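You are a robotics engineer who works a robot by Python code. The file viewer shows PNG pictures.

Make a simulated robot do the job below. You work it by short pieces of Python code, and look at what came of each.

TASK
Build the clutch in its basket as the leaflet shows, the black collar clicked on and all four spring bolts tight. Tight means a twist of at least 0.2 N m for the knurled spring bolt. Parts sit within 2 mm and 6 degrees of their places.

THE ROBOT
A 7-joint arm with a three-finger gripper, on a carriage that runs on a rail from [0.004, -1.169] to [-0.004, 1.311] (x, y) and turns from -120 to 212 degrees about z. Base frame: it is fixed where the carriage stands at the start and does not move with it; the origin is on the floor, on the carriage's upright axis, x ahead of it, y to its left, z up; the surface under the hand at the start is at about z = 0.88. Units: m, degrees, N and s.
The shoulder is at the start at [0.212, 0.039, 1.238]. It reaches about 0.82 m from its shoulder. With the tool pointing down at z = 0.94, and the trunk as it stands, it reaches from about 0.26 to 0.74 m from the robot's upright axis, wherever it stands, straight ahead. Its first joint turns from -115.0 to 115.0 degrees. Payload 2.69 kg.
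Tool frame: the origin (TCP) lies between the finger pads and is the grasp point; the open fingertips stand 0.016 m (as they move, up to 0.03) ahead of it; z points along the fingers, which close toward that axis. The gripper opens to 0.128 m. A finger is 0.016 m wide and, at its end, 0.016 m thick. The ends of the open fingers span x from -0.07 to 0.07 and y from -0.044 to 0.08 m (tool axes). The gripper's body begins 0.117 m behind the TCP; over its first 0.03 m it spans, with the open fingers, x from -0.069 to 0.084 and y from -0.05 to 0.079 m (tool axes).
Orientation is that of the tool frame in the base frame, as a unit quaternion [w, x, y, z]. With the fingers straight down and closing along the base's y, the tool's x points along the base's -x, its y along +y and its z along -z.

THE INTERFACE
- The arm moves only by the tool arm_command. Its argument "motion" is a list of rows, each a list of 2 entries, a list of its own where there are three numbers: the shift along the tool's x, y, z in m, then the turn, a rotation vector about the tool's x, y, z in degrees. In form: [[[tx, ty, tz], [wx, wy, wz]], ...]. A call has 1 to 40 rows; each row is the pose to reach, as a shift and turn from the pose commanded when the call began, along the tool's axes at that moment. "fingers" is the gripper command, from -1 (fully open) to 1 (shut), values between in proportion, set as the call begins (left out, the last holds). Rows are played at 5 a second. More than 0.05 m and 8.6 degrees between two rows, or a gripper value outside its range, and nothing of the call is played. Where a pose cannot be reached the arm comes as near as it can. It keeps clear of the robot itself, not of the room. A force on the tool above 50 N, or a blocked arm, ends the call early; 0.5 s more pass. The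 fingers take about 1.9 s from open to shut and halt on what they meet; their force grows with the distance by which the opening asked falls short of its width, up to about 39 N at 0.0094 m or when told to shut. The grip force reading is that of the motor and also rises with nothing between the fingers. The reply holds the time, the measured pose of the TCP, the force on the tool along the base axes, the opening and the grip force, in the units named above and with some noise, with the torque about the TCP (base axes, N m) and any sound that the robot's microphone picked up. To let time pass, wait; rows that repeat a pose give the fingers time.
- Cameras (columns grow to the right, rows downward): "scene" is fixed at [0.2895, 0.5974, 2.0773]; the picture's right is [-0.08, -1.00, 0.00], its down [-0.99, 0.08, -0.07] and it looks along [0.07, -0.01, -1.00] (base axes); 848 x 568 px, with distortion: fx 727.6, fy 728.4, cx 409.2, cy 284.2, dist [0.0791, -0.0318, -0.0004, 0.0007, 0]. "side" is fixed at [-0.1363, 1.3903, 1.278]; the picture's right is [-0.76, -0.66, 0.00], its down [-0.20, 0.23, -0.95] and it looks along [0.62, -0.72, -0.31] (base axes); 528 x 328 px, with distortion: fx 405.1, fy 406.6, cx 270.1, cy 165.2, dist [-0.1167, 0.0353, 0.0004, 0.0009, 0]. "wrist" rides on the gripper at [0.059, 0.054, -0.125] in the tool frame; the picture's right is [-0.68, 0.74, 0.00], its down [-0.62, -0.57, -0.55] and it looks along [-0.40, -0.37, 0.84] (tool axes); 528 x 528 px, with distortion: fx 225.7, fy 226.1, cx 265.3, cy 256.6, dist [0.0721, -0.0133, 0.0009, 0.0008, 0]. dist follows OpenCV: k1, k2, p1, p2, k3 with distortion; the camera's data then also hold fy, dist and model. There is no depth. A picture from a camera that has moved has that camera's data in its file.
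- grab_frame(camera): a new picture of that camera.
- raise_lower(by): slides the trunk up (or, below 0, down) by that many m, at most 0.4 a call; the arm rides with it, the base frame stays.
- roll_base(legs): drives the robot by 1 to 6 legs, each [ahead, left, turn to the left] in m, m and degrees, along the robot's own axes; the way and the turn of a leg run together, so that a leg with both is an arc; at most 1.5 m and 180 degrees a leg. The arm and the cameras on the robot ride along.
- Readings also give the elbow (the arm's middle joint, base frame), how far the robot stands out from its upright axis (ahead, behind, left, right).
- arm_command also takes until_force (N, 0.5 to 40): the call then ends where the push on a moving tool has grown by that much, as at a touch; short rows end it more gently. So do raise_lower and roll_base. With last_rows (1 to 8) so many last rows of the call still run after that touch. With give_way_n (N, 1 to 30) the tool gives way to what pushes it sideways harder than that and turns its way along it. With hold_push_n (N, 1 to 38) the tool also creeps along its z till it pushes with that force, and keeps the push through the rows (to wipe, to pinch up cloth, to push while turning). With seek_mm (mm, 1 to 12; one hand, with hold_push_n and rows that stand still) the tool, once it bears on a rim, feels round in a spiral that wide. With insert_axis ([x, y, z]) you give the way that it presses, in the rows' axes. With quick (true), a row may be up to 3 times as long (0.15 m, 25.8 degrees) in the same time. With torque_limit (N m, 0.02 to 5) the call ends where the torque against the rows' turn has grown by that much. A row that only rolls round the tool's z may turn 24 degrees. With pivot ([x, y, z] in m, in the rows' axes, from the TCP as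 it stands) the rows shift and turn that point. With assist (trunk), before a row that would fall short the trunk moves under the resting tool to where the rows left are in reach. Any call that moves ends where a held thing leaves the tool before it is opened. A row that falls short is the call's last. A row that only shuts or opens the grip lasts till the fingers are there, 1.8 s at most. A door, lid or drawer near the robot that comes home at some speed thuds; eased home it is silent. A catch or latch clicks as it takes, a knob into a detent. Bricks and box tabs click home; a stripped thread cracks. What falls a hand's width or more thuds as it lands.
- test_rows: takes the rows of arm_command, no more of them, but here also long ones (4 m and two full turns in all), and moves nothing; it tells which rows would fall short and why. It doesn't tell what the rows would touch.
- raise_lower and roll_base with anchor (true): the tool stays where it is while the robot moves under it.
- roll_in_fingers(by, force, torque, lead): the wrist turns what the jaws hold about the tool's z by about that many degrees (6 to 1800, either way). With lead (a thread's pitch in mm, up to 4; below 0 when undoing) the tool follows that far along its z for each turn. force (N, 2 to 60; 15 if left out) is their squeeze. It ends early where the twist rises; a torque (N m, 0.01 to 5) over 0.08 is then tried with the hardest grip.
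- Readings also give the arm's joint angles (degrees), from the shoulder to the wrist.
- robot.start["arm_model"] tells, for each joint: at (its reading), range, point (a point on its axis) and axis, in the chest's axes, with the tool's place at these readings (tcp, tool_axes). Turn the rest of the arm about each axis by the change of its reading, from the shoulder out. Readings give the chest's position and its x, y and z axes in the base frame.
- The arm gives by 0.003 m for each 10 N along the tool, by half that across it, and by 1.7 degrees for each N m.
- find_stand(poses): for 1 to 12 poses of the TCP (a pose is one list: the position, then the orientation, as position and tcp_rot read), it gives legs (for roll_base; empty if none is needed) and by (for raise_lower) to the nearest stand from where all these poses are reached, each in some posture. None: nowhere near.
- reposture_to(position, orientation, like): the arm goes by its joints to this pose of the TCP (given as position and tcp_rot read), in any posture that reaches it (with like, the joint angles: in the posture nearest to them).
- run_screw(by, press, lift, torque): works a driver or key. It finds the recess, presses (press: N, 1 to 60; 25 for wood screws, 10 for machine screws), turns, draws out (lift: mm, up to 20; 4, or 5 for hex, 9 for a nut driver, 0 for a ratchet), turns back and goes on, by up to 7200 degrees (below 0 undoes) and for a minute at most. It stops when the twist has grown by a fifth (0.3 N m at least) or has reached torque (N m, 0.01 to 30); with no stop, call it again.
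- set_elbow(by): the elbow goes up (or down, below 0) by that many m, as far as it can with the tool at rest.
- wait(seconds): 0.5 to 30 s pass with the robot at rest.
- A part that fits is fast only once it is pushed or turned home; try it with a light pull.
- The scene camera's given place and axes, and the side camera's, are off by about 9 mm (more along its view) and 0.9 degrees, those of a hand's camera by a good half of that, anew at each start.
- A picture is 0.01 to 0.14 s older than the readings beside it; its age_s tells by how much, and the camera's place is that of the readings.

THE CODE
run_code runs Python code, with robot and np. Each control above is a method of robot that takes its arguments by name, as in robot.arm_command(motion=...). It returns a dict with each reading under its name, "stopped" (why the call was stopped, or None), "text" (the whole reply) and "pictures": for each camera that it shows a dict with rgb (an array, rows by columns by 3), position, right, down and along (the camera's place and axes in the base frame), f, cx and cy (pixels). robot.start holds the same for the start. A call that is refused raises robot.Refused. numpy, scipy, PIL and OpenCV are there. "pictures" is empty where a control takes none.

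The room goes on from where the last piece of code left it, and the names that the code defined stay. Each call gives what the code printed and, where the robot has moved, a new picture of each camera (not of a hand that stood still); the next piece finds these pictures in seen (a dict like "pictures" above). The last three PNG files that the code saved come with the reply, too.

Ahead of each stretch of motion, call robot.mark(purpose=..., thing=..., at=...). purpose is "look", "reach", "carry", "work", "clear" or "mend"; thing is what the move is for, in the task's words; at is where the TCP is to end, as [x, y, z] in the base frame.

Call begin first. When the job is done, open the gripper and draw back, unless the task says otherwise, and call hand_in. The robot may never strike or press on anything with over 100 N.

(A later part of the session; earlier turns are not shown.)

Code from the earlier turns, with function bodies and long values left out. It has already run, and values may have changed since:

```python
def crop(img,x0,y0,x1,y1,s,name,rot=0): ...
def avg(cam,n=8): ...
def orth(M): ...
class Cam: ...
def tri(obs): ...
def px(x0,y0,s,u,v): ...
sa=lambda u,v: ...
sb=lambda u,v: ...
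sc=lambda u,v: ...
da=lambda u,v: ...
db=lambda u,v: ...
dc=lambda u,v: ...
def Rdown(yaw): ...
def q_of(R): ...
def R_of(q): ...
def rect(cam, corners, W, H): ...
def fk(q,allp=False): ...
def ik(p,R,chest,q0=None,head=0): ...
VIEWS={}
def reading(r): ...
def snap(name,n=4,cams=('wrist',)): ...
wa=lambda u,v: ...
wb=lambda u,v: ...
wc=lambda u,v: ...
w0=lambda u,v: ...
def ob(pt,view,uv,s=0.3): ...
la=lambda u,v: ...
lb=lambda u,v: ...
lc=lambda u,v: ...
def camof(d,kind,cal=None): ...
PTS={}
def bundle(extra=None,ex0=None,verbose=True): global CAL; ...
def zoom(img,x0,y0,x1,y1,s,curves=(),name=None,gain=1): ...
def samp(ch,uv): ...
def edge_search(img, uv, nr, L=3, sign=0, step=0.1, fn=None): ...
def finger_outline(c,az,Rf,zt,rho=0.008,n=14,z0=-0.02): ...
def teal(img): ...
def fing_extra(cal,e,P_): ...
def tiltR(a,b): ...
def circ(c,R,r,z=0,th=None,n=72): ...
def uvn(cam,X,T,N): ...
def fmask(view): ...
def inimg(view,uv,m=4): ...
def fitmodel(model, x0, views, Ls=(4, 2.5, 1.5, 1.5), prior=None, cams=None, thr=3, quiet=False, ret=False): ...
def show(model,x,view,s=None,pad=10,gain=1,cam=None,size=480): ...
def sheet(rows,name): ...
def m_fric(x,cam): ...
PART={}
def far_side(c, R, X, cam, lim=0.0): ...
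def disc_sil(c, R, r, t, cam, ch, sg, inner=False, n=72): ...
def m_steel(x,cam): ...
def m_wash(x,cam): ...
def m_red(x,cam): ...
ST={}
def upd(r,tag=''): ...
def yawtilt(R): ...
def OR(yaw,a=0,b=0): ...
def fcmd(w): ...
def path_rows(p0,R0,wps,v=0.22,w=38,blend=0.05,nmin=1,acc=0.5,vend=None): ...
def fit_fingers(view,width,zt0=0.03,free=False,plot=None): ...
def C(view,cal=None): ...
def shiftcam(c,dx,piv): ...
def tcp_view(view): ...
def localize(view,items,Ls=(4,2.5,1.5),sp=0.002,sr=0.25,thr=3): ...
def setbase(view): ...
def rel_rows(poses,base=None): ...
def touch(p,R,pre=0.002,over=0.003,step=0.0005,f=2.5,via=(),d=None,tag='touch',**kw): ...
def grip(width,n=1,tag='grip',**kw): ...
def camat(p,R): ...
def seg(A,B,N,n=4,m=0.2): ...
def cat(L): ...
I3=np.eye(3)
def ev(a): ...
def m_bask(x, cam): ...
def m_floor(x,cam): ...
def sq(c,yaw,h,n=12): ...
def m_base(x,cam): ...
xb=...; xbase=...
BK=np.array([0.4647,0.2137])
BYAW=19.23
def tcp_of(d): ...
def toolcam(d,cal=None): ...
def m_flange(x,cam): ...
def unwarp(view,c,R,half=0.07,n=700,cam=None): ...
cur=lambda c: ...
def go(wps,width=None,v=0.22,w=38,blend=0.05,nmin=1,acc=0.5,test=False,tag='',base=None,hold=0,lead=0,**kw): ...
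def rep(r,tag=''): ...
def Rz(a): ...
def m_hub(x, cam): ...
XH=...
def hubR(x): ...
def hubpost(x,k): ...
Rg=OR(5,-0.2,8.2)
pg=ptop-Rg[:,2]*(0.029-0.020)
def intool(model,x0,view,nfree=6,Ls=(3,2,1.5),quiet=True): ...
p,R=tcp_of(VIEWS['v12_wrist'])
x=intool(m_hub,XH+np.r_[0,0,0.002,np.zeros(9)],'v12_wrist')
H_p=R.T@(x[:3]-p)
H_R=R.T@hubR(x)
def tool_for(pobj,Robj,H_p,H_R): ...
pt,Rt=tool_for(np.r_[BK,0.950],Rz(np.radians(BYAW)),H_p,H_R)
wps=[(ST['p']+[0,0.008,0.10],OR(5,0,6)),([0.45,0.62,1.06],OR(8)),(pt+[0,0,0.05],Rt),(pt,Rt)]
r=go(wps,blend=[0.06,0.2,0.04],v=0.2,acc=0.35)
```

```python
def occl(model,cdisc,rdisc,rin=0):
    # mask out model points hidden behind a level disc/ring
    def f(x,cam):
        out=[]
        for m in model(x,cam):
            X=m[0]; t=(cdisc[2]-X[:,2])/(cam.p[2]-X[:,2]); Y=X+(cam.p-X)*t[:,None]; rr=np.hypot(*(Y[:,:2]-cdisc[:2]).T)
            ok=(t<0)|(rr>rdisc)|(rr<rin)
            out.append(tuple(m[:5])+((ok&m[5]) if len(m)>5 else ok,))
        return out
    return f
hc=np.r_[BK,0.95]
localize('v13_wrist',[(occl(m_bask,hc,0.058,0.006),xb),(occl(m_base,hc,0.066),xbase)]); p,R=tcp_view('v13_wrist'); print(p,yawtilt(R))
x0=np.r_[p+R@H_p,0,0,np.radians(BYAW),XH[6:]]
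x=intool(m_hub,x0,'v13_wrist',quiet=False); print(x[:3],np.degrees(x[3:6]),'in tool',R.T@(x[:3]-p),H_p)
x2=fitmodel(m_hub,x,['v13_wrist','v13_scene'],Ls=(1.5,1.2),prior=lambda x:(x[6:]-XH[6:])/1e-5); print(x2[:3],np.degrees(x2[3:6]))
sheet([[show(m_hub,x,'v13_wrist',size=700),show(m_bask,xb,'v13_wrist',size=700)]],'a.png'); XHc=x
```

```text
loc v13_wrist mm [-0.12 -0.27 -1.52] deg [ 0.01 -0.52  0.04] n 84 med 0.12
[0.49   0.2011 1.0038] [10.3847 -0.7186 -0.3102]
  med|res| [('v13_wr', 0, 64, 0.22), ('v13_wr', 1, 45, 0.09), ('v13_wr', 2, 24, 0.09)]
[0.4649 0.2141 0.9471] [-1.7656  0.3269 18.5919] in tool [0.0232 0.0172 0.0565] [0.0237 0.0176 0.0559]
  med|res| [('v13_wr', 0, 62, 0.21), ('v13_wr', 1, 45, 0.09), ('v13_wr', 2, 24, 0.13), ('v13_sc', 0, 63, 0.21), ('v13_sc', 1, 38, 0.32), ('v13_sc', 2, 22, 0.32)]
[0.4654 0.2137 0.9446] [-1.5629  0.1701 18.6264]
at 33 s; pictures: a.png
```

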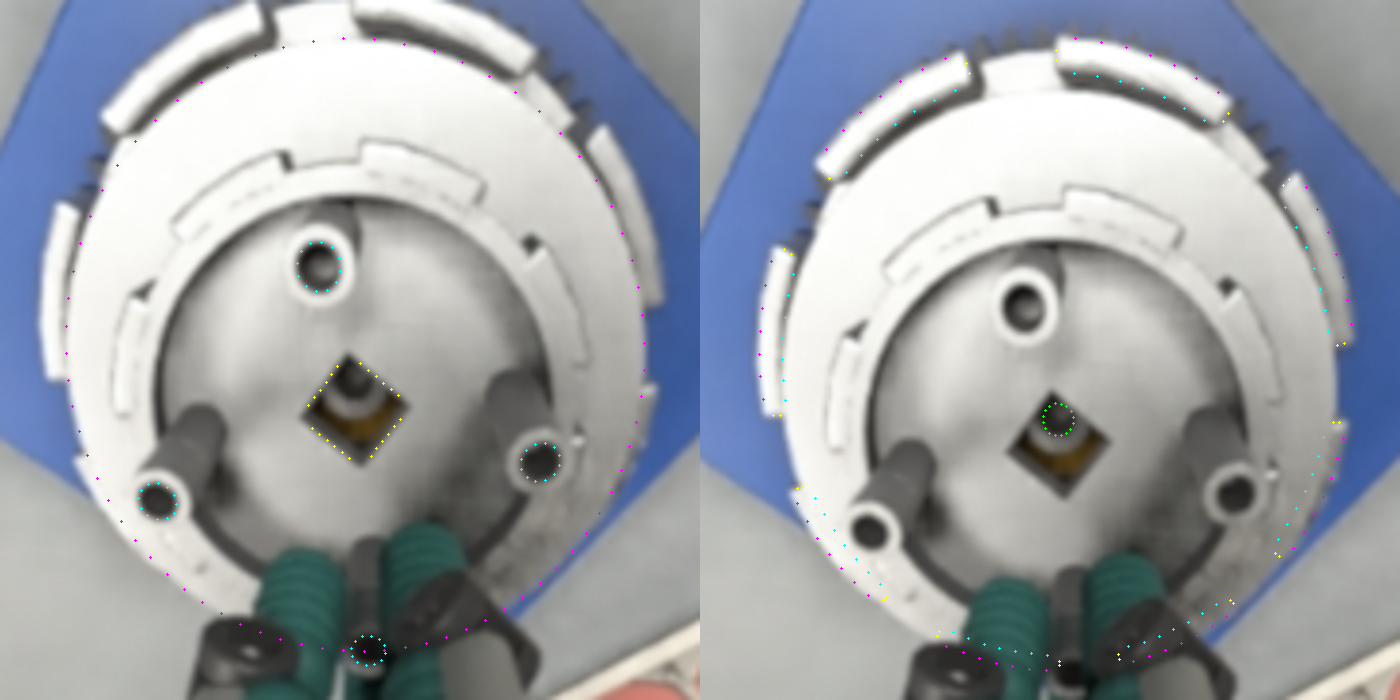

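```python
setbase('v13_wrist'); p,R=ST['p'],ST['R']
xx=XHc.copy(); xx[:3]=[0.4651,0.2140,0.9462]; xx[3:5]=np.radians([-1.4,0.2])
H_p=R.T@(xx[:3]-p); H_R=R.T@hubR(xx)
zs=np.r_[0.943,0.9395,np.arange(0.9375,0.933,-0.001),0.931,0.927,0.923,0.920,0.9185,0.917,0.9155,0.914,0.9125,np.arange(0.9115,0.9065,-0.0006)]
rows=rel_rows([tool_for(np.r_[BK,z],Rz(np.radians(BYAW)),H_p,H_R) for z in zs])
r=robot.arm_command(motion=rows,until_force=4); upd(r); rep(r); print(r['stopped'],len(rows))
v=snap('v14',8,('wrist',))
localize('v14_wrist',[(m_bask,xb),(occl(m_base,np.r_[BK,0.93],0.066),xbase)]); p,R=tcp_view('v14_wrist'); print(p,yawtilt(R))
x=intool(m_hub,np.r_[p+R@H_p,0,0,np.radians(BYAW),XH[6:]],'v14_wrist',quiet=False); print(x[:3],np.degrees(x[3:6]),'in tool',R.T@(x[:3]-p),H_p)
zoom(VIEWS['v14_wrist']['rgb'],140,60,390,310,5,name='a.png');
```

```text
t 38.2 pos [0.4905 0.2014 0.9711] cam-tcp [0.4916 0.2009 0.9698] yaw/tilt [11.2   1.36 -0.46] F [0.0, 0.7, -2.9] M [0.02, -0.04, -0.01] w 0.0099 ff 39.4 stop: stopped in row 22: the force on the tool changed by as much 
    ["joints allow a turn about the tool's z of: [260.0, -100.0]"]
stopped in row 22: the force on the tool changed by as much as was asked; the commanded pose now lies on the row's line, as far along as the tool got 25
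loc v14_wrist mm [ 0.1   0.1  -2.61] deg [ 0.04 -0.01 -0.01] n 168 med 0.19
[0.4917 0.201  0.9672] [11.1987  1.3452 -0.4974]
  med|res| [('v14_wr', 0, 64, 0.25), ('v14_wr', 1, 42, 0.1), ('v14_wr', 2, 21, 0.92)]
[0.4644 0.2138 0.9116] [ 0.2438  0.1722 19.4293] in tool [0.0232 0.0172 0.0564] [0.023  0.017  0.0573]
at 38 s; pictures: scene, wrist, side, a.png
```

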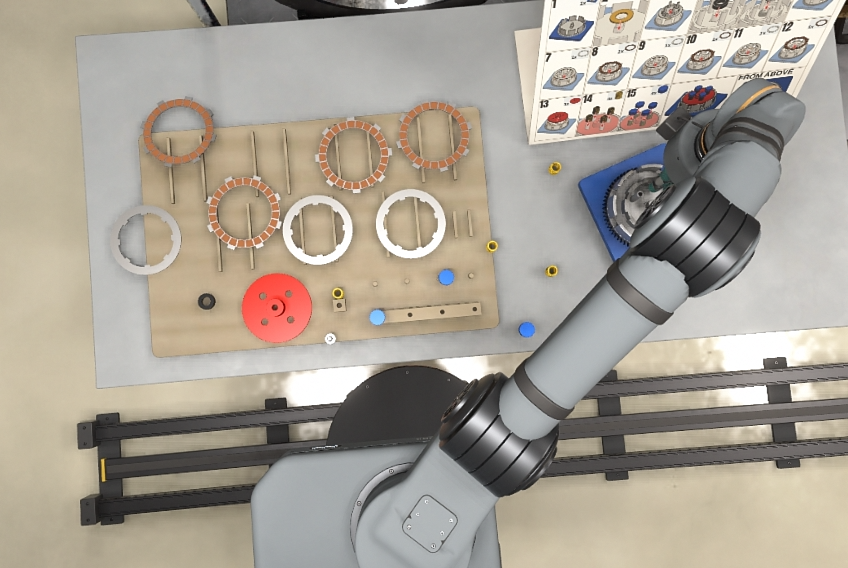

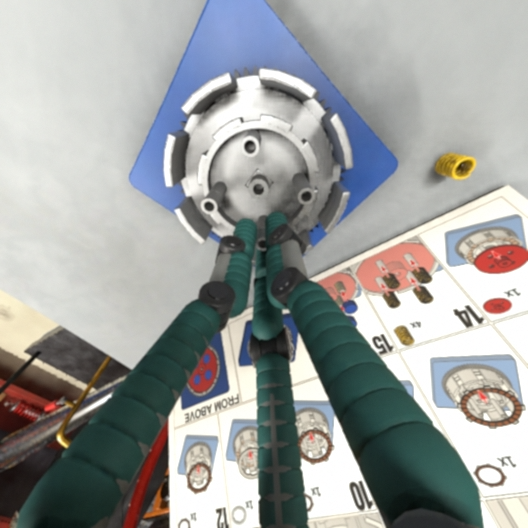

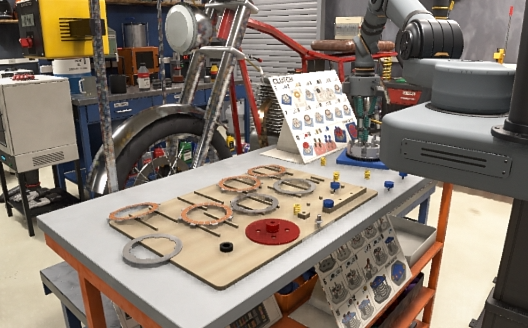

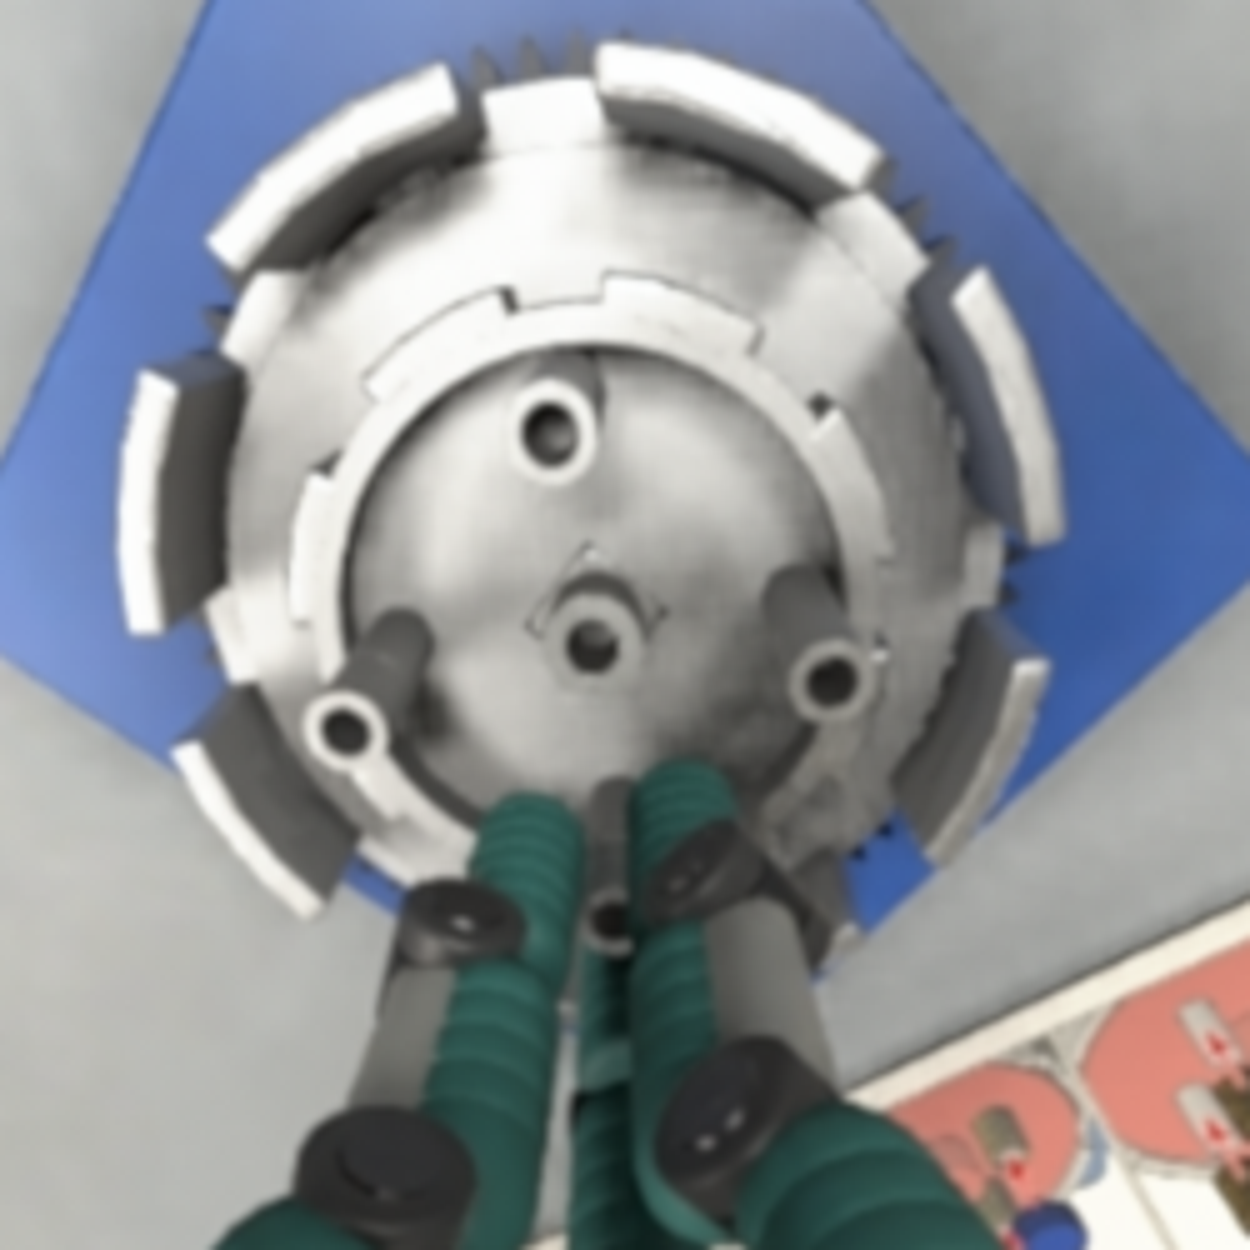

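```python
XHB=x.copy()
def m_drum(x,cam,X=None):
    # x: ztop, r_in, r_groove, r_out, half groove angle, z floor inside
    X=cam.d['hub']; R=hubR(X); c=X[:3]
    rib=np.concatenate([np.radians(22.5+45*k)+np.linspace(-.75,.75,6)*(np.radians(22.5)-x[4]) for k in range(8)]); gr=np.concatenate([np.radians(45*k)+np.linspace(-.5,.5,3)*x[4] for k in range(8)])
    a=circ(c,R,x[1],x[0]); V=cam.p-a[0]; V/=np.linalg.norm(V,axis=1,keepdims=True); f=(a[2]*V).sum(1)
    o=circ(c,R,x[3],x[0],th=rib); V=cam.p-o[0]; V/=np.linalg.norm(V,axis=1,keepdims=True); fo=(o[2]*V).sum(1)
    g=circ(c,R,x[2],x[0],th=gr); V=cam.p-g[0]; V/=np.linalg.norm(V,axis=1,keepdims=True); fg=(g[2]*V).sum(1)
    return [a+('lum',1,f<-0.1),circ(c,R,x[1],x[5])+('lum',-1,f<-0.2),o+('lum',-1,fo>0.1),g+('lum',-1,fg>0.1),circ(c,R,x[3],x[6],th=rib)+('lum',1,fo>0.15)]
for v_ in('v0_scene','v0_side','v9_wrist','v10_wrist'): VIEWS[v_]['hub']=XH
VIEWS['v14_wrist']['hub']=XHB
vs=['v0_scene','v0_side','v9_wrist','v10_wrist','v14_wrist']
xd=fitmodel(m_drum,[0.018,0.036,0.039,0.042,np.radians(8.5),0.0068,0.001],vs,Ls=(2,1.5,1.2),prior=lambda x:[(x[4]-np.radians(8.5))/0.01],thr=8); print(xd)
sheet([[show(m_drum,xd,v,size=520) for v in vs[:3]],[show(m_drum,xd,v,size=520) for v in vs[3:]]],'a.png')
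def m_collar(x,cam):
    c=x[:3]; return [disc_sil(c,I3,x[3],x[4],cam,'lum',1,n=40),circ(c,I3,x[5],n=24)+('lum',-1,far_side(c,I3,circ(c,I3,x[5],n=24)[0],cam,0.0)==False)]
localize('v11_wrist',[(m_hub,XH),(m_red,PART['red']),(m_fric,PART['F2']),(m_steel,PART['S1'])])
vs=['v0_scene','v0_side','v11_wrist']
xc=fitmodel(m_collar,np.r_[PTS['collar'][:2],0.895,0.014,0.009,0.0075],vs,Ls=(2,1.5,1.2),thr=6); print(xc); PART['collar']=xc
sheet([[show(m_collar,xc,v,size=500,gain=1.6) for v in vs]],'b.png')
zoom(VIEWS['v9_side']['rgb'],125,135,215,240,12,name='c.png',gain=1.3);
```

```text
med|res| [('v0_sce', 0, 28, 0.2), ('v0_sce', 1, 23, 0.19), ('v0_sce', 2, 18, 0.1), ('v0_sce', 3, 11, 0.11), ('v0_sce', 4, 18, 0.1), ('v0_sid', 0, 26, 0.11), ('v0_sid', 1, 15, 0.22), ('v0_sid', 2, 23, 0.09), ('v0_sid', 3, 9, 0.1), ('v0_sid', 4, 22, 0.2), ('v9_wri', 0, 38, 0.2), ('v9_wri', 1, 25, 0.09), ('v10_wr', 0, 23, 0.2), ('v10_wr', 1, 11, 0.18), ('v14_wr', 0, 25, 0.11), ('v14_wr', 1, 11, 0.09)]
[0.0171 0.0358 0.0398 0.0429 0.1484 0.0077 0.0005]
loc v11_wrist mm [ 1.63  1.09 -1.93] deg [ 0.07 -0.12 -0.13] n 305 med 0.26
  med|res| [('v0_sce', 0, 40, 0.13), ('v0_sce', 1, 11, 0.11), ('v0_sid', 0, 40, 0.18), ('v0_sid', 1, 0, None), ('v11_wr', 0, 40, 0.11), ('v11_wr', 1, 5, 0.16)]
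[0.3733 0.9297 0.8941 0.0127 0.0076 0.0071]
at 38 s; pictures: a.png, b.png, c.png
```

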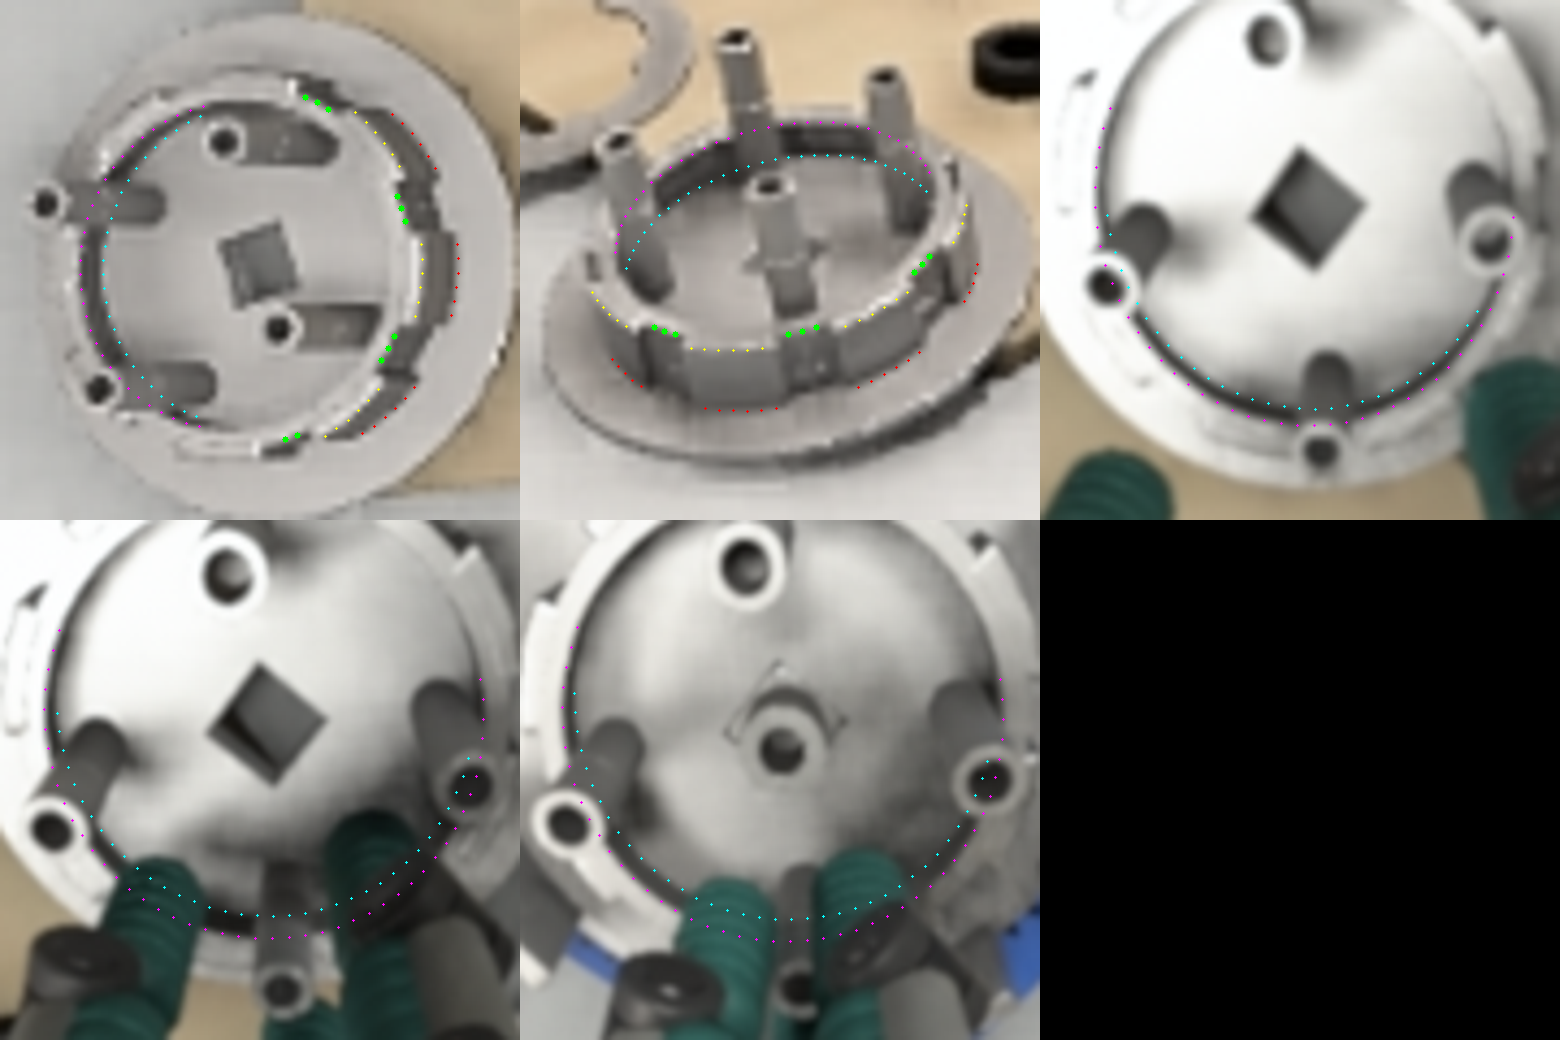

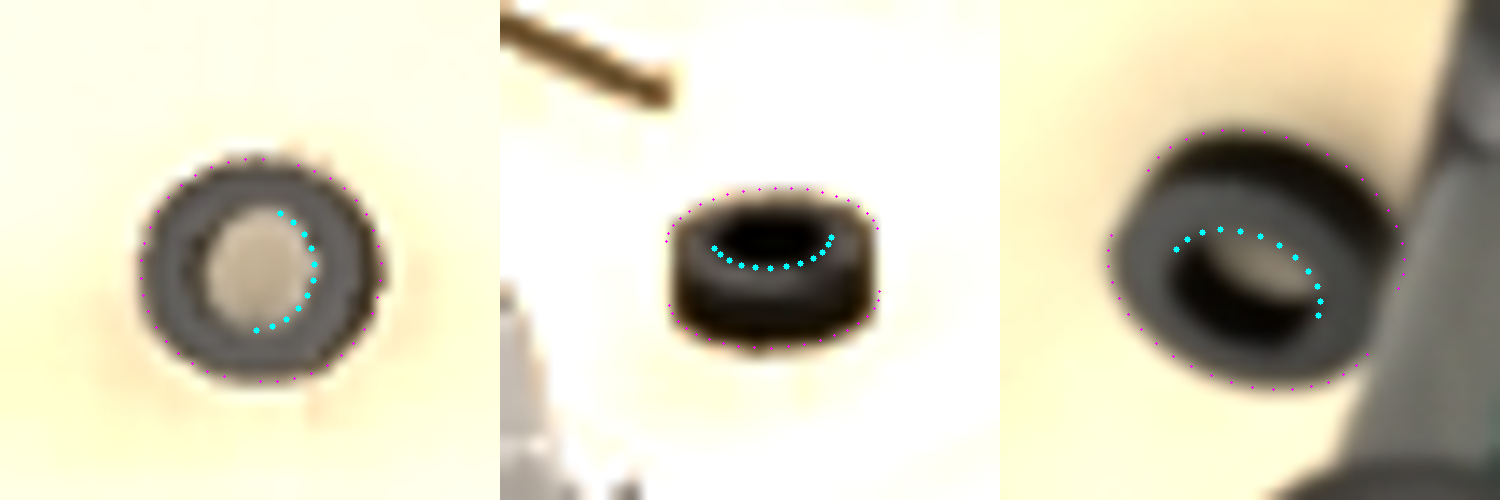

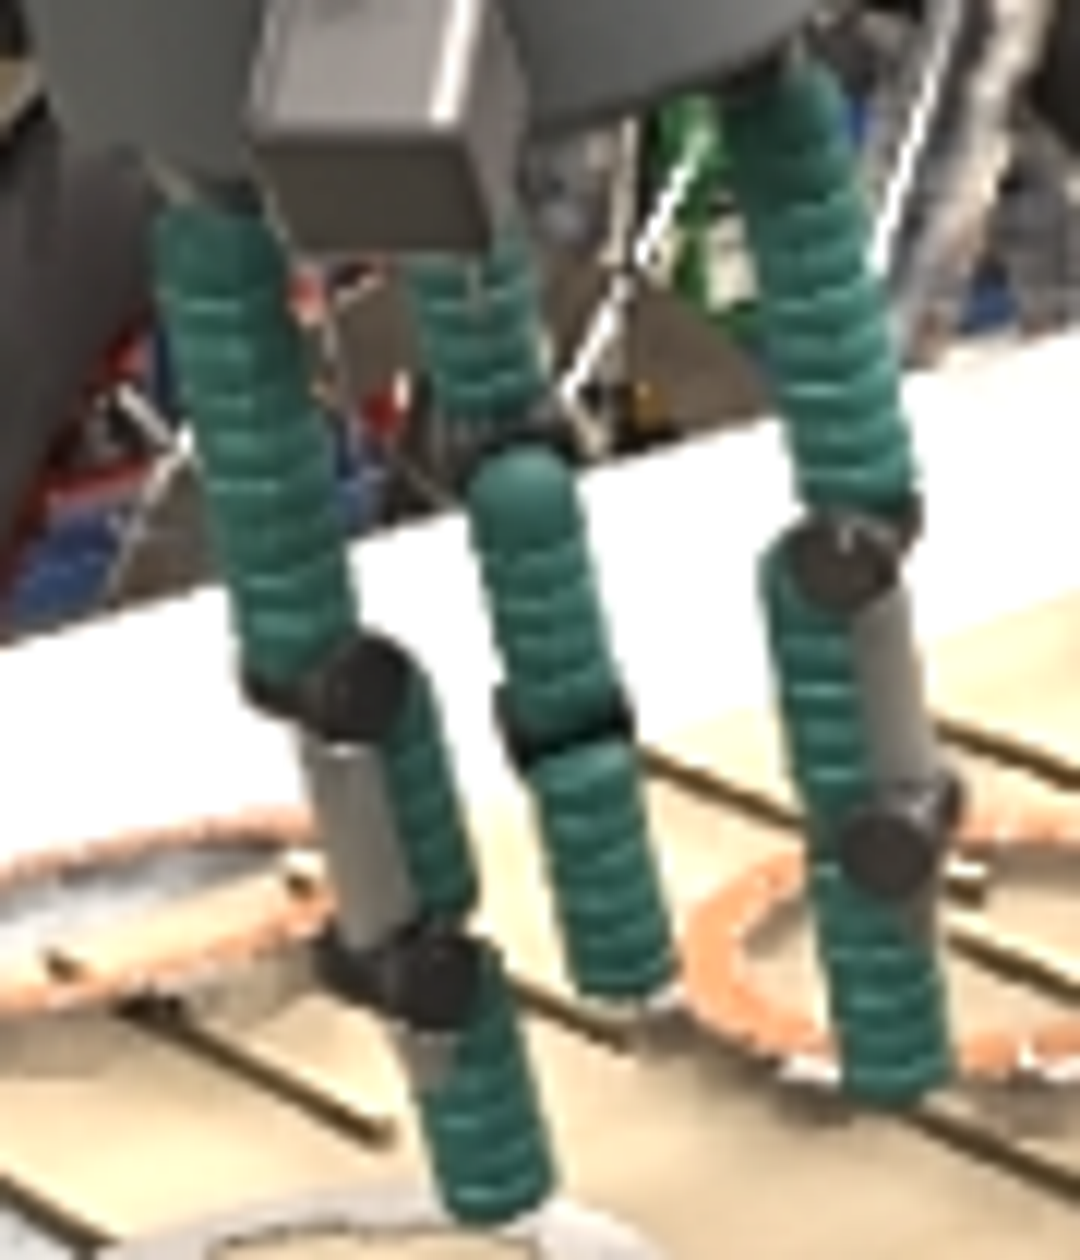

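```python
def tipz(w): return 0.0303-0.06*(1-np.sqrt(1-((w-0.05)/0.12)**2))
setbase('v14_wrist')
U30=ev(np.radians(30))
Rg=OR(0); cc=PART['collar'][:3]
pg=np.r_[cc[:2],0.889+tipz(0.0325)]-Rg@(0.0135*U30); hov=pg+[0,0,0.04]; print(pg)
robot.mark(purpose='reach',thing='black collar',at=pg.tolist())
wps=[(ST['p']+[0,0,0.075],OR(11)),([0.45,0.62,1.04],OR(5)),(hov+[0,0,0.05],Rg),(hov,Rg)]
r=go(wps,width=0.03,lead=1,blend=[0.035,0.2,0.05])
v=snap('v15',8,('wrist','side','scene'))
zoom(VIEWS['v15_wrist']['rgb'],200,140,330,270,8,name='a.png'); zoom(VIEWS['v15_scene']['rgb'],600,155,700,255,8,name='b.png');
```

```text
[0.385  0.9229 0.9187]
 t 43.5 pos [0.3811 0.9257 0.961 ] cam-tcp [0.3811 0.9242 0.959 ] yaw/tilt [0.18 0.07 0.03] F [-0.9, 0.1, 0.6] M [0.02, -0.02, -0.01] w 0.0293 ff 0.0 stop: 
    ["joints allow a turn about the tool's z of: [150.0, -220.0]"]
    err mm [-3.9  1.3  0.3] deg [-0.03  0.07  0.18] q [-40.5, -3.4, 38.2, 130.2, -3.0, 13.6, 39.8] rows 22
at 43 s; pictures: scene, wrist, side, a.png, b.png
```

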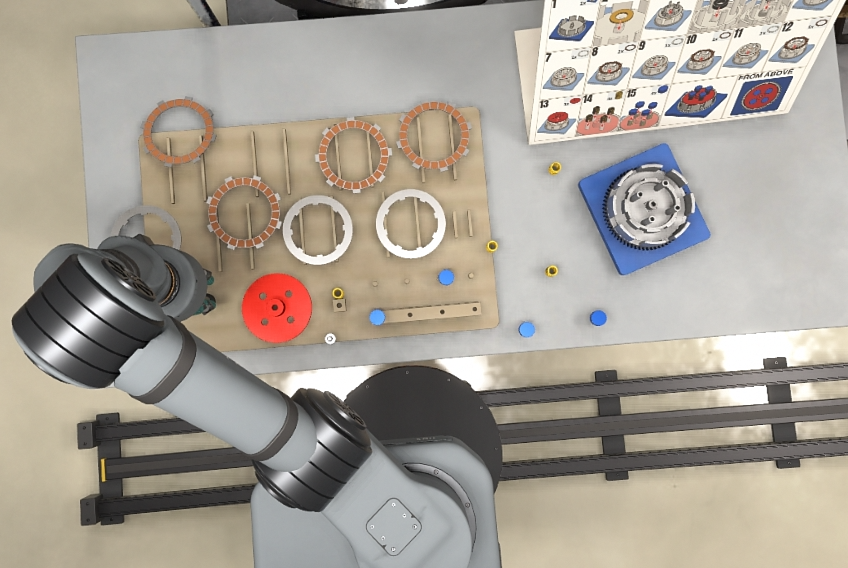

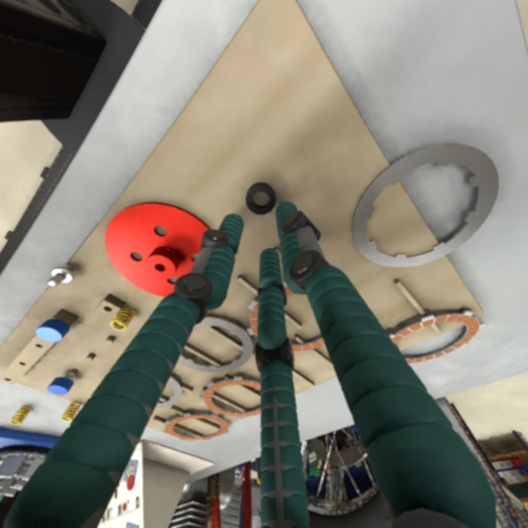

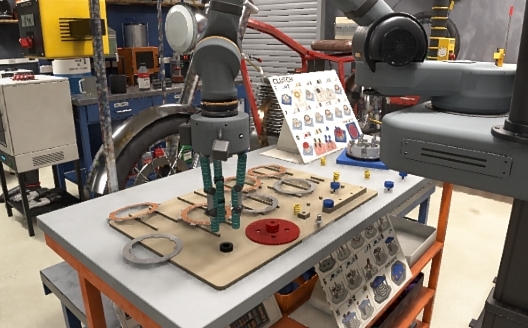

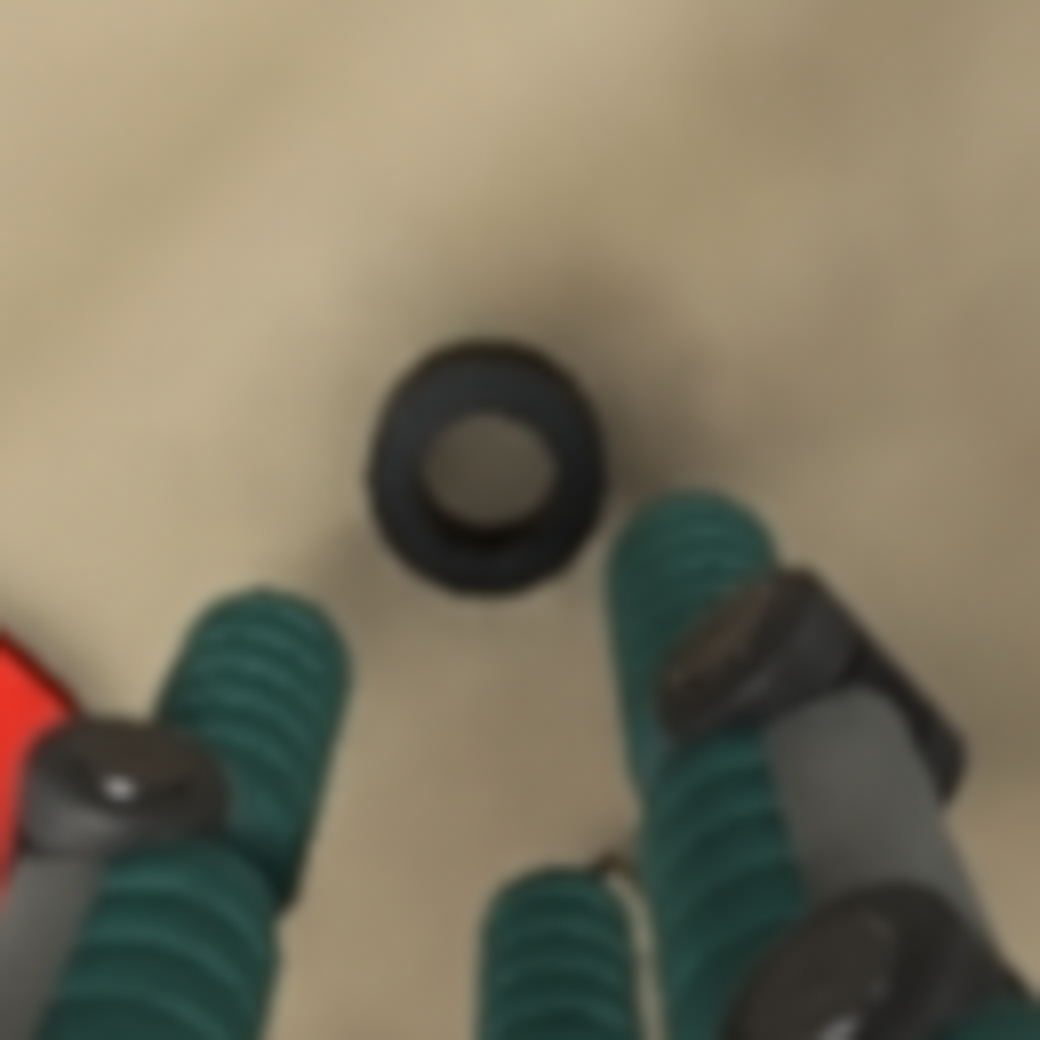

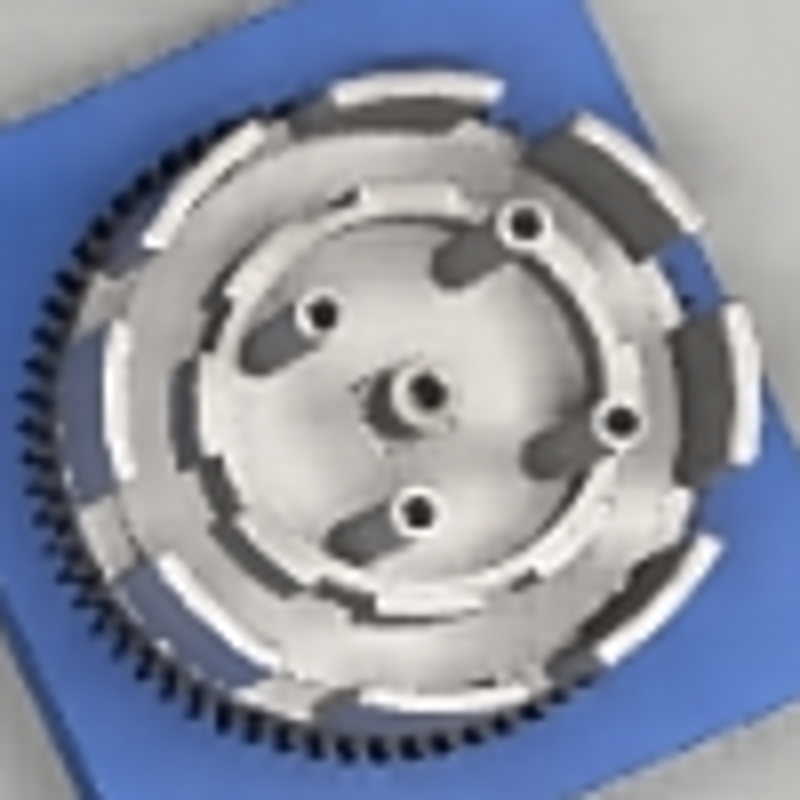

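```python
MAP=lambda *n:[({'F':m_fric,'S':m_steel,'r':m_red,'c':m_collar}[k[0]],PART[k]) for k in n]
localize('v15_wrist',MAP('red','F1','F2','F3','S1','S2','collar')); p,R=tcp_view('v15_wrist'); print(p,yawtilt(R))
xc=fitmodel(m_collar,PART['collar'],['v0_scene','v0_side','v11_wrist','v15_wrist','v15_side'],Ls=(2,1.5,1.2),thr=6); print(xc); PART['collar']=xc
XHB=fitmodel(m_hub,XHB,['v15_scene','v14_wrist'],Ls=(1.5,1.2),prior=lambda x:np.r_[(x[6:]-XH[6:])/1e-5,x[3:5]/0.002]); print(XHB[:3],np.degrees(XHB[3:6]))
setbase('v15_wrist'); cc=xc[:3]
pg=np.r_[cc[:2],0.889+tipz(0.0325)]-Rg@(0.0135*U30)
r=go([(pg+[0,0,0.02],Rg),(pg,Rg)],width=0.044,v=0.08,acc=0.2,blend=0.01)
v=snap('v16',8,('wrist','side'))
localize('v16_wrist',MAP('red','F1','F2','F3','S1','S2','collar')); p,R=tcp_view('v16_wrist'); print(p-pg,yawtilt(R),'collar in tool',R.T@(cc-p))
zoom(VIEWS['v16_wrist']['rgb'],200,160,330,290,8,name='a.png'); zoom(VIEWS['v16_side']['rgb'],190,200,265,270,12,name='b.png');
```

```text
loc v15_wrist mm [ 2.02  0.29 -0.9 ] deg [-0.1  -0.    0.06] n 461 med 0.3
[0.3831 0.9245 0.9581] [0.2346 0.0741 0.1338]
  med|res| [('v0_sce', 0, 40, 0.2), ('v0_sce', 1, 11, 0.13), ('v0_sid', 0, 40, 0.11), ('v0_sid', 1, 0, None), ('v11_wr', 0, 40, 0.28), ('v11_wr', 1, 5, 0.26), ('v15_wr', 0, 40, 0.1), ('v15_wr', 1, 11, 0.24), ('v15_si', 0, 40, 0.11), ('v15_si', 1, 0, None)]
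[0.3732 0.9299 0.8942 0.0127 0.008  0.0073]
  med|res| [('v15_sc', 0, 71, 0.27), ('v15_sc', 1, 48, 0.1), ('v15_sc', 2, 22, 0.39), ('v14_wr', 0, 63, 0.33), ('v14_wr', 1, 42, 0.1), ('v14_wr', 2, 17, 0.64)]
[0.4647 0.2138 0.9111] [ 0.0071  0.1601 19.4598]
 t 44.8 pos [0.3832 0.9218 0.9265] cam-tcp [0.384  0.9228 0.9237] yaw/tilt [-0.32  0.08  0.02] F [-0.2, -0.2, 0.0] M [0.01, 0.01, -0.01] w 0.0447 ff 0.0 stop: stopped in row 4: the force on the tool passed its limit at 
    ["joints allow a turn about the tool's z of: [140.0, -220.0]", 'stops so far: 1, the hardest at 62 N', 'stopped in row 4: the force on the tool passed its limit at 62 N (the readings are from after the stop); the commanded pose is now the measured one']
    err mm [-0.9 -0.3  5.1] deg [-0.02  0.08 -0.32] q [-40.4, -3.0, 45.4, 129.1, -1.0, 6.6, 41.3] rows 4
loc v16_wrist mm [ 1.79 -0.43 -0.48] deg [-0.14 -0.06  0.02] n 475 med 0.29
[ 0.0009 -0.0007  0.0046] [-0.2932  0.0187  0.1533] collar in tool [0.0127 0.0075 0.029 ]
at 45 s; hardest force stop 62 N; pictures: scene, wrist, side, a.png, b.png
```

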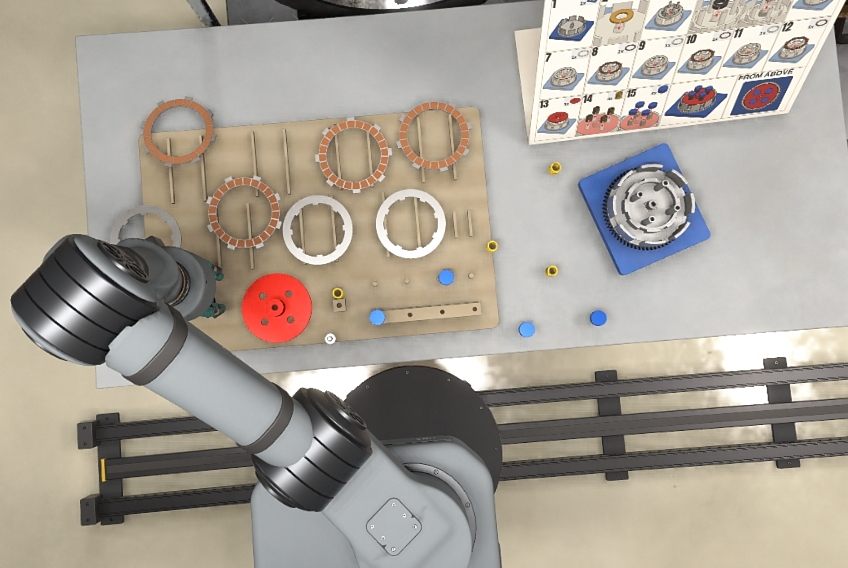

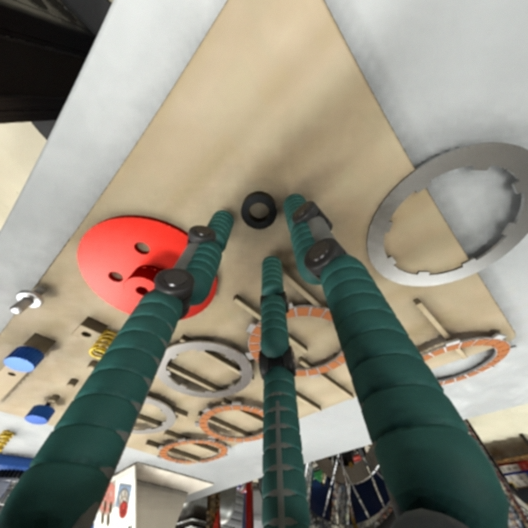

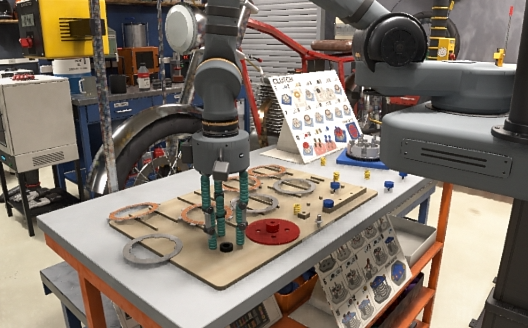

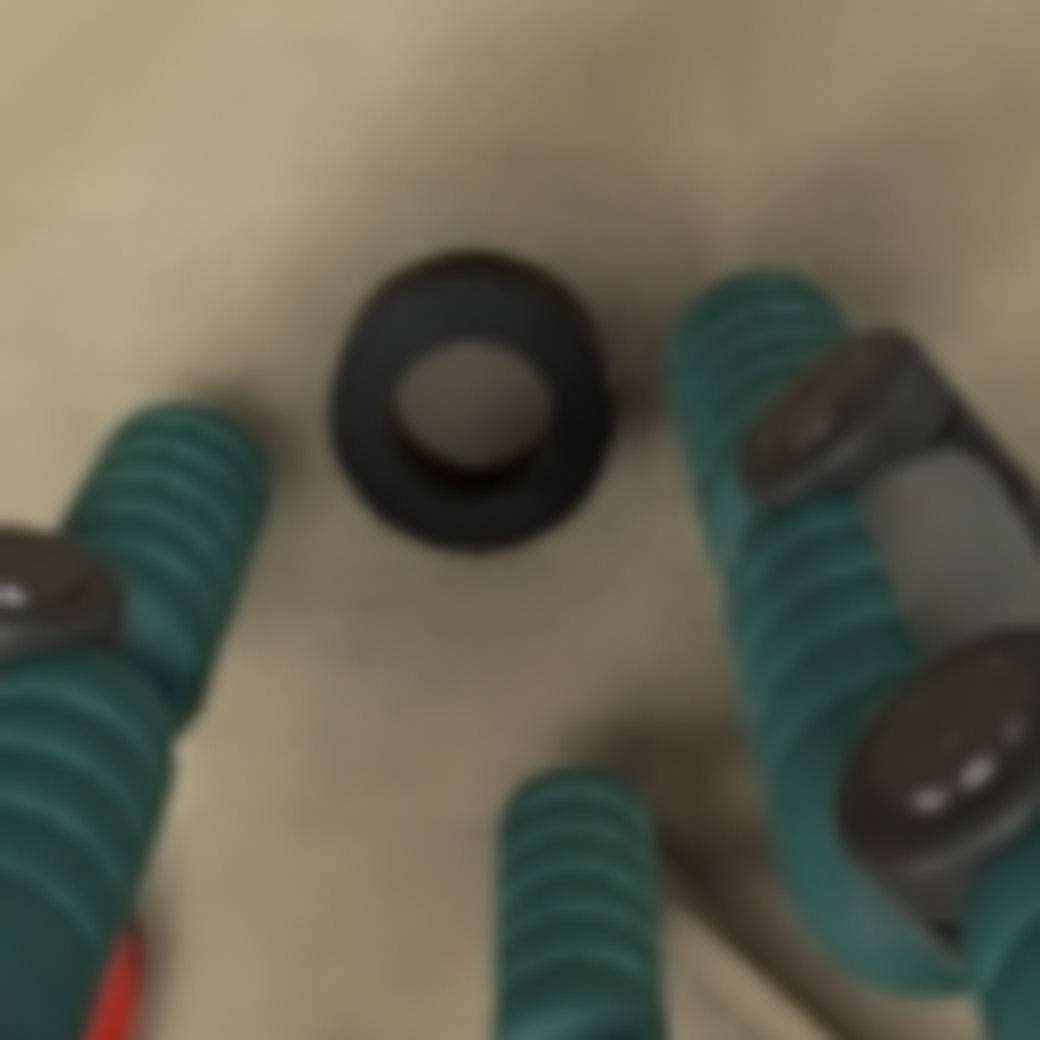

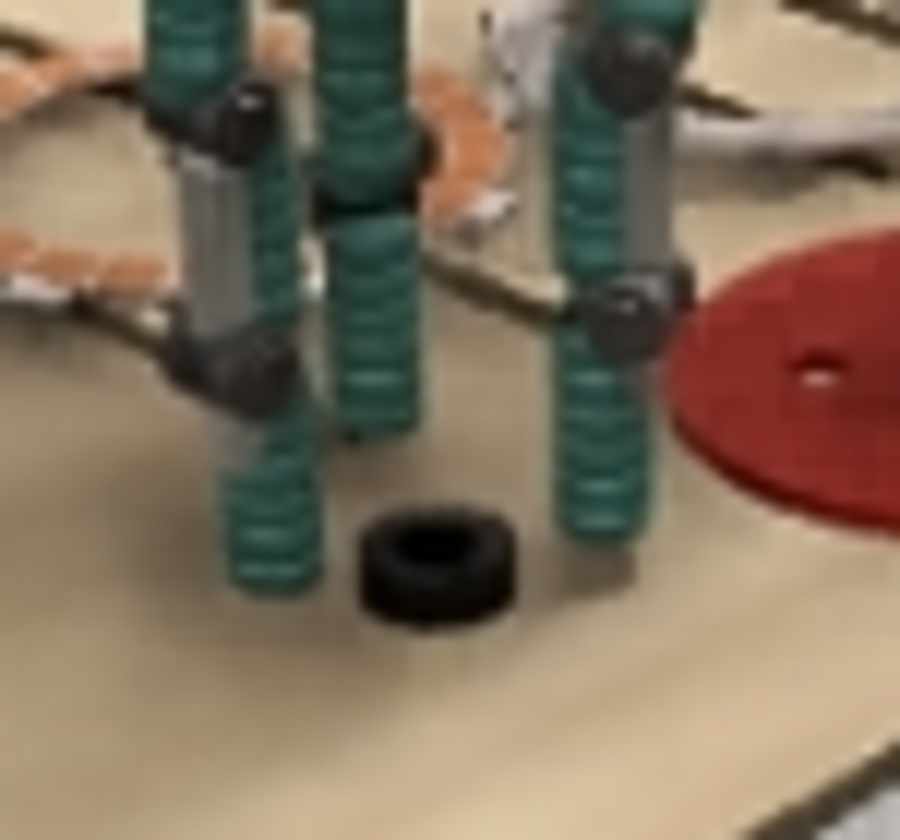

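```python
cS=C('v0_scene')
RAILS=[(cS.onz(a,0.893)[:2],cS.onz(b,0.893)[:2]) for a,b in [(sa(393,288),sa(417,617)),(sa(553,277),sa(577,606)),(sa(813,257),sa(836,583)),(sa(971,243),sa(997,572)),(sa(629,630),sa(653,957)),(sa(791,619),sa(815,946)),
 (sb(228,220),sb(253,549)),(sb(387,205),sb(411,533)),(sb(641,186),sb(667,511)),(sb(801,172),sb(827,498)),(sb(54,590),sb(78,918)),(sb(211,578),sb(236,905)),(sb(466,558),sb(491,884)),(sb(625,545),sb(650,872)),(sb(822,655),sb(831,786)),(sb(896,650),sb(905,781))]]
for a in RAILS: print(a)
def segd(p,a,b):
    t=np.clip((p-a)@(b-a)/((b-a)@(b-a)),0,1); return np.linalg.norm(p-a-t*(b-a))
def fingers_xyz(p,R,w): return [np.array(p)+R@np.r_[(w/2+0.008)*ev(np.radians(az))[:2],tipz(w)] for az in(90,210,330)]
def railclear(p,R,w): return np.round([1000*(min(segd(f[:2],*a) for a in RAILS)-0.0025-0.008) for f in fingers_xyz(p,R,w)],1)
setbase('v16_wrist')
pose=lambda yaw,z:(np.r_[cc[:2],z]-OR(yaw)@(0.0135*U30),OR(yaw))
zg=0.889+tipz(0.0325); print(railclear(*pose(0,zg),0.044),railclear(*pose(-22,zg),0.044),railclear(*pose(-22,zg),0.032))
robot.mark(purpose='mend',thing='black collar',at=pose(-22,zg)[0].tolist())
z0=ST['p'][2]
rows=rel_rows([pose(-1,z0+0.0015),pose(-7,z0+0.002),pose(-14,z0+0.002),pose(-20,z0+0.001),pose(-22,z0-0.0015),pose(-22,z0-0.0035),pose(-22,zg)])
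r=robot.arm_command(motion=rows,until_force=5); upd(r); rep(r)
v=snap('v17',8,('wrist','side'))
localize('v17_wrist',MAP('red','F1','F2','F3','S1','S2','collar')); p,R=tcp_view('v17_wrist'); print(p-pose(-22,zg)[0],yawtilt(R),'collar in tool',R.T@(cc-p))
zoom(VIEWS['v17_wrist']['rgb'],200,160,330,290,8,name='a.png');
```

```text
(array([0.6435, 0.9727]), array([0.5356, 0.9721]))
(array([0.6433, 0.9212]), array([0.5352, 0.9208]))
(array([0.6436, 0.837 ]), array([0.5362, 0.8372]))
(array([0.6443, 0.7855]), array([0.5358, 0.785 ]))
(array([0.5261, 0.9047]), array([0.4195, 0.9039]))
(array([0.5256, 0.8525]), array([0.4189, 0.852 ]))
(array([0.6454, 0.7013]), array([0.5367, 0.7015]))
(array([0.6462, 0.6492]), array([0.5378, 0.6498]))
(array([0.6456, 0.5658]), array([0.5382, 0.5661]))
(array([0.6459, 0.5133]), array([0.5381, 0.5138]))
(array([0.5284, 0.767 ]), array([0.4211, 0.767 ]))
(array([0.5283, 0.7159]), array([0.4211, 0.7158]))
(array([0.5281, 0.6326]), array([0.4212, 0.633 ]))
(array([0.5282, 0.5807]), array([0.4209, 0.5813]))
(array([0.4869, 0.5198]), array([0.444 , 0.5205]))
(array([0.4866, 0.4957]), array([0.4437, 0.4965]))
[49.7 -0.9 50.2] [40.3 10.7 58.1] [37.  13.  52.4]
 t 46.6 pos [0.3788 0.9183 0.9215] cam-tcp [0.3793 0.9182 0.9191] yaw/tilt [-22.02   0.16  -0.01] F [-0.1, -0.3, -0.3] M [0.02, 0.0, 0.01] w 0.0447 ff 0.0 stop: 
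    ["joints allow a turn about the tool's z of: [120.0, -250.0]", 'stops so far: 1, the hardest at 62 N']
loc v17_wrist mm [ 1.48  1.09 -0.45] deg [-0.15  0.03 -0.  ] n 435 med 0.3
[-0.0007  0.     -0.    ] [-22.0217   0.1896   0.1359] collar in tool [0.011  0.0071 0.0244]
at 47 s; pictures: scene, wrist, side, a.png
```

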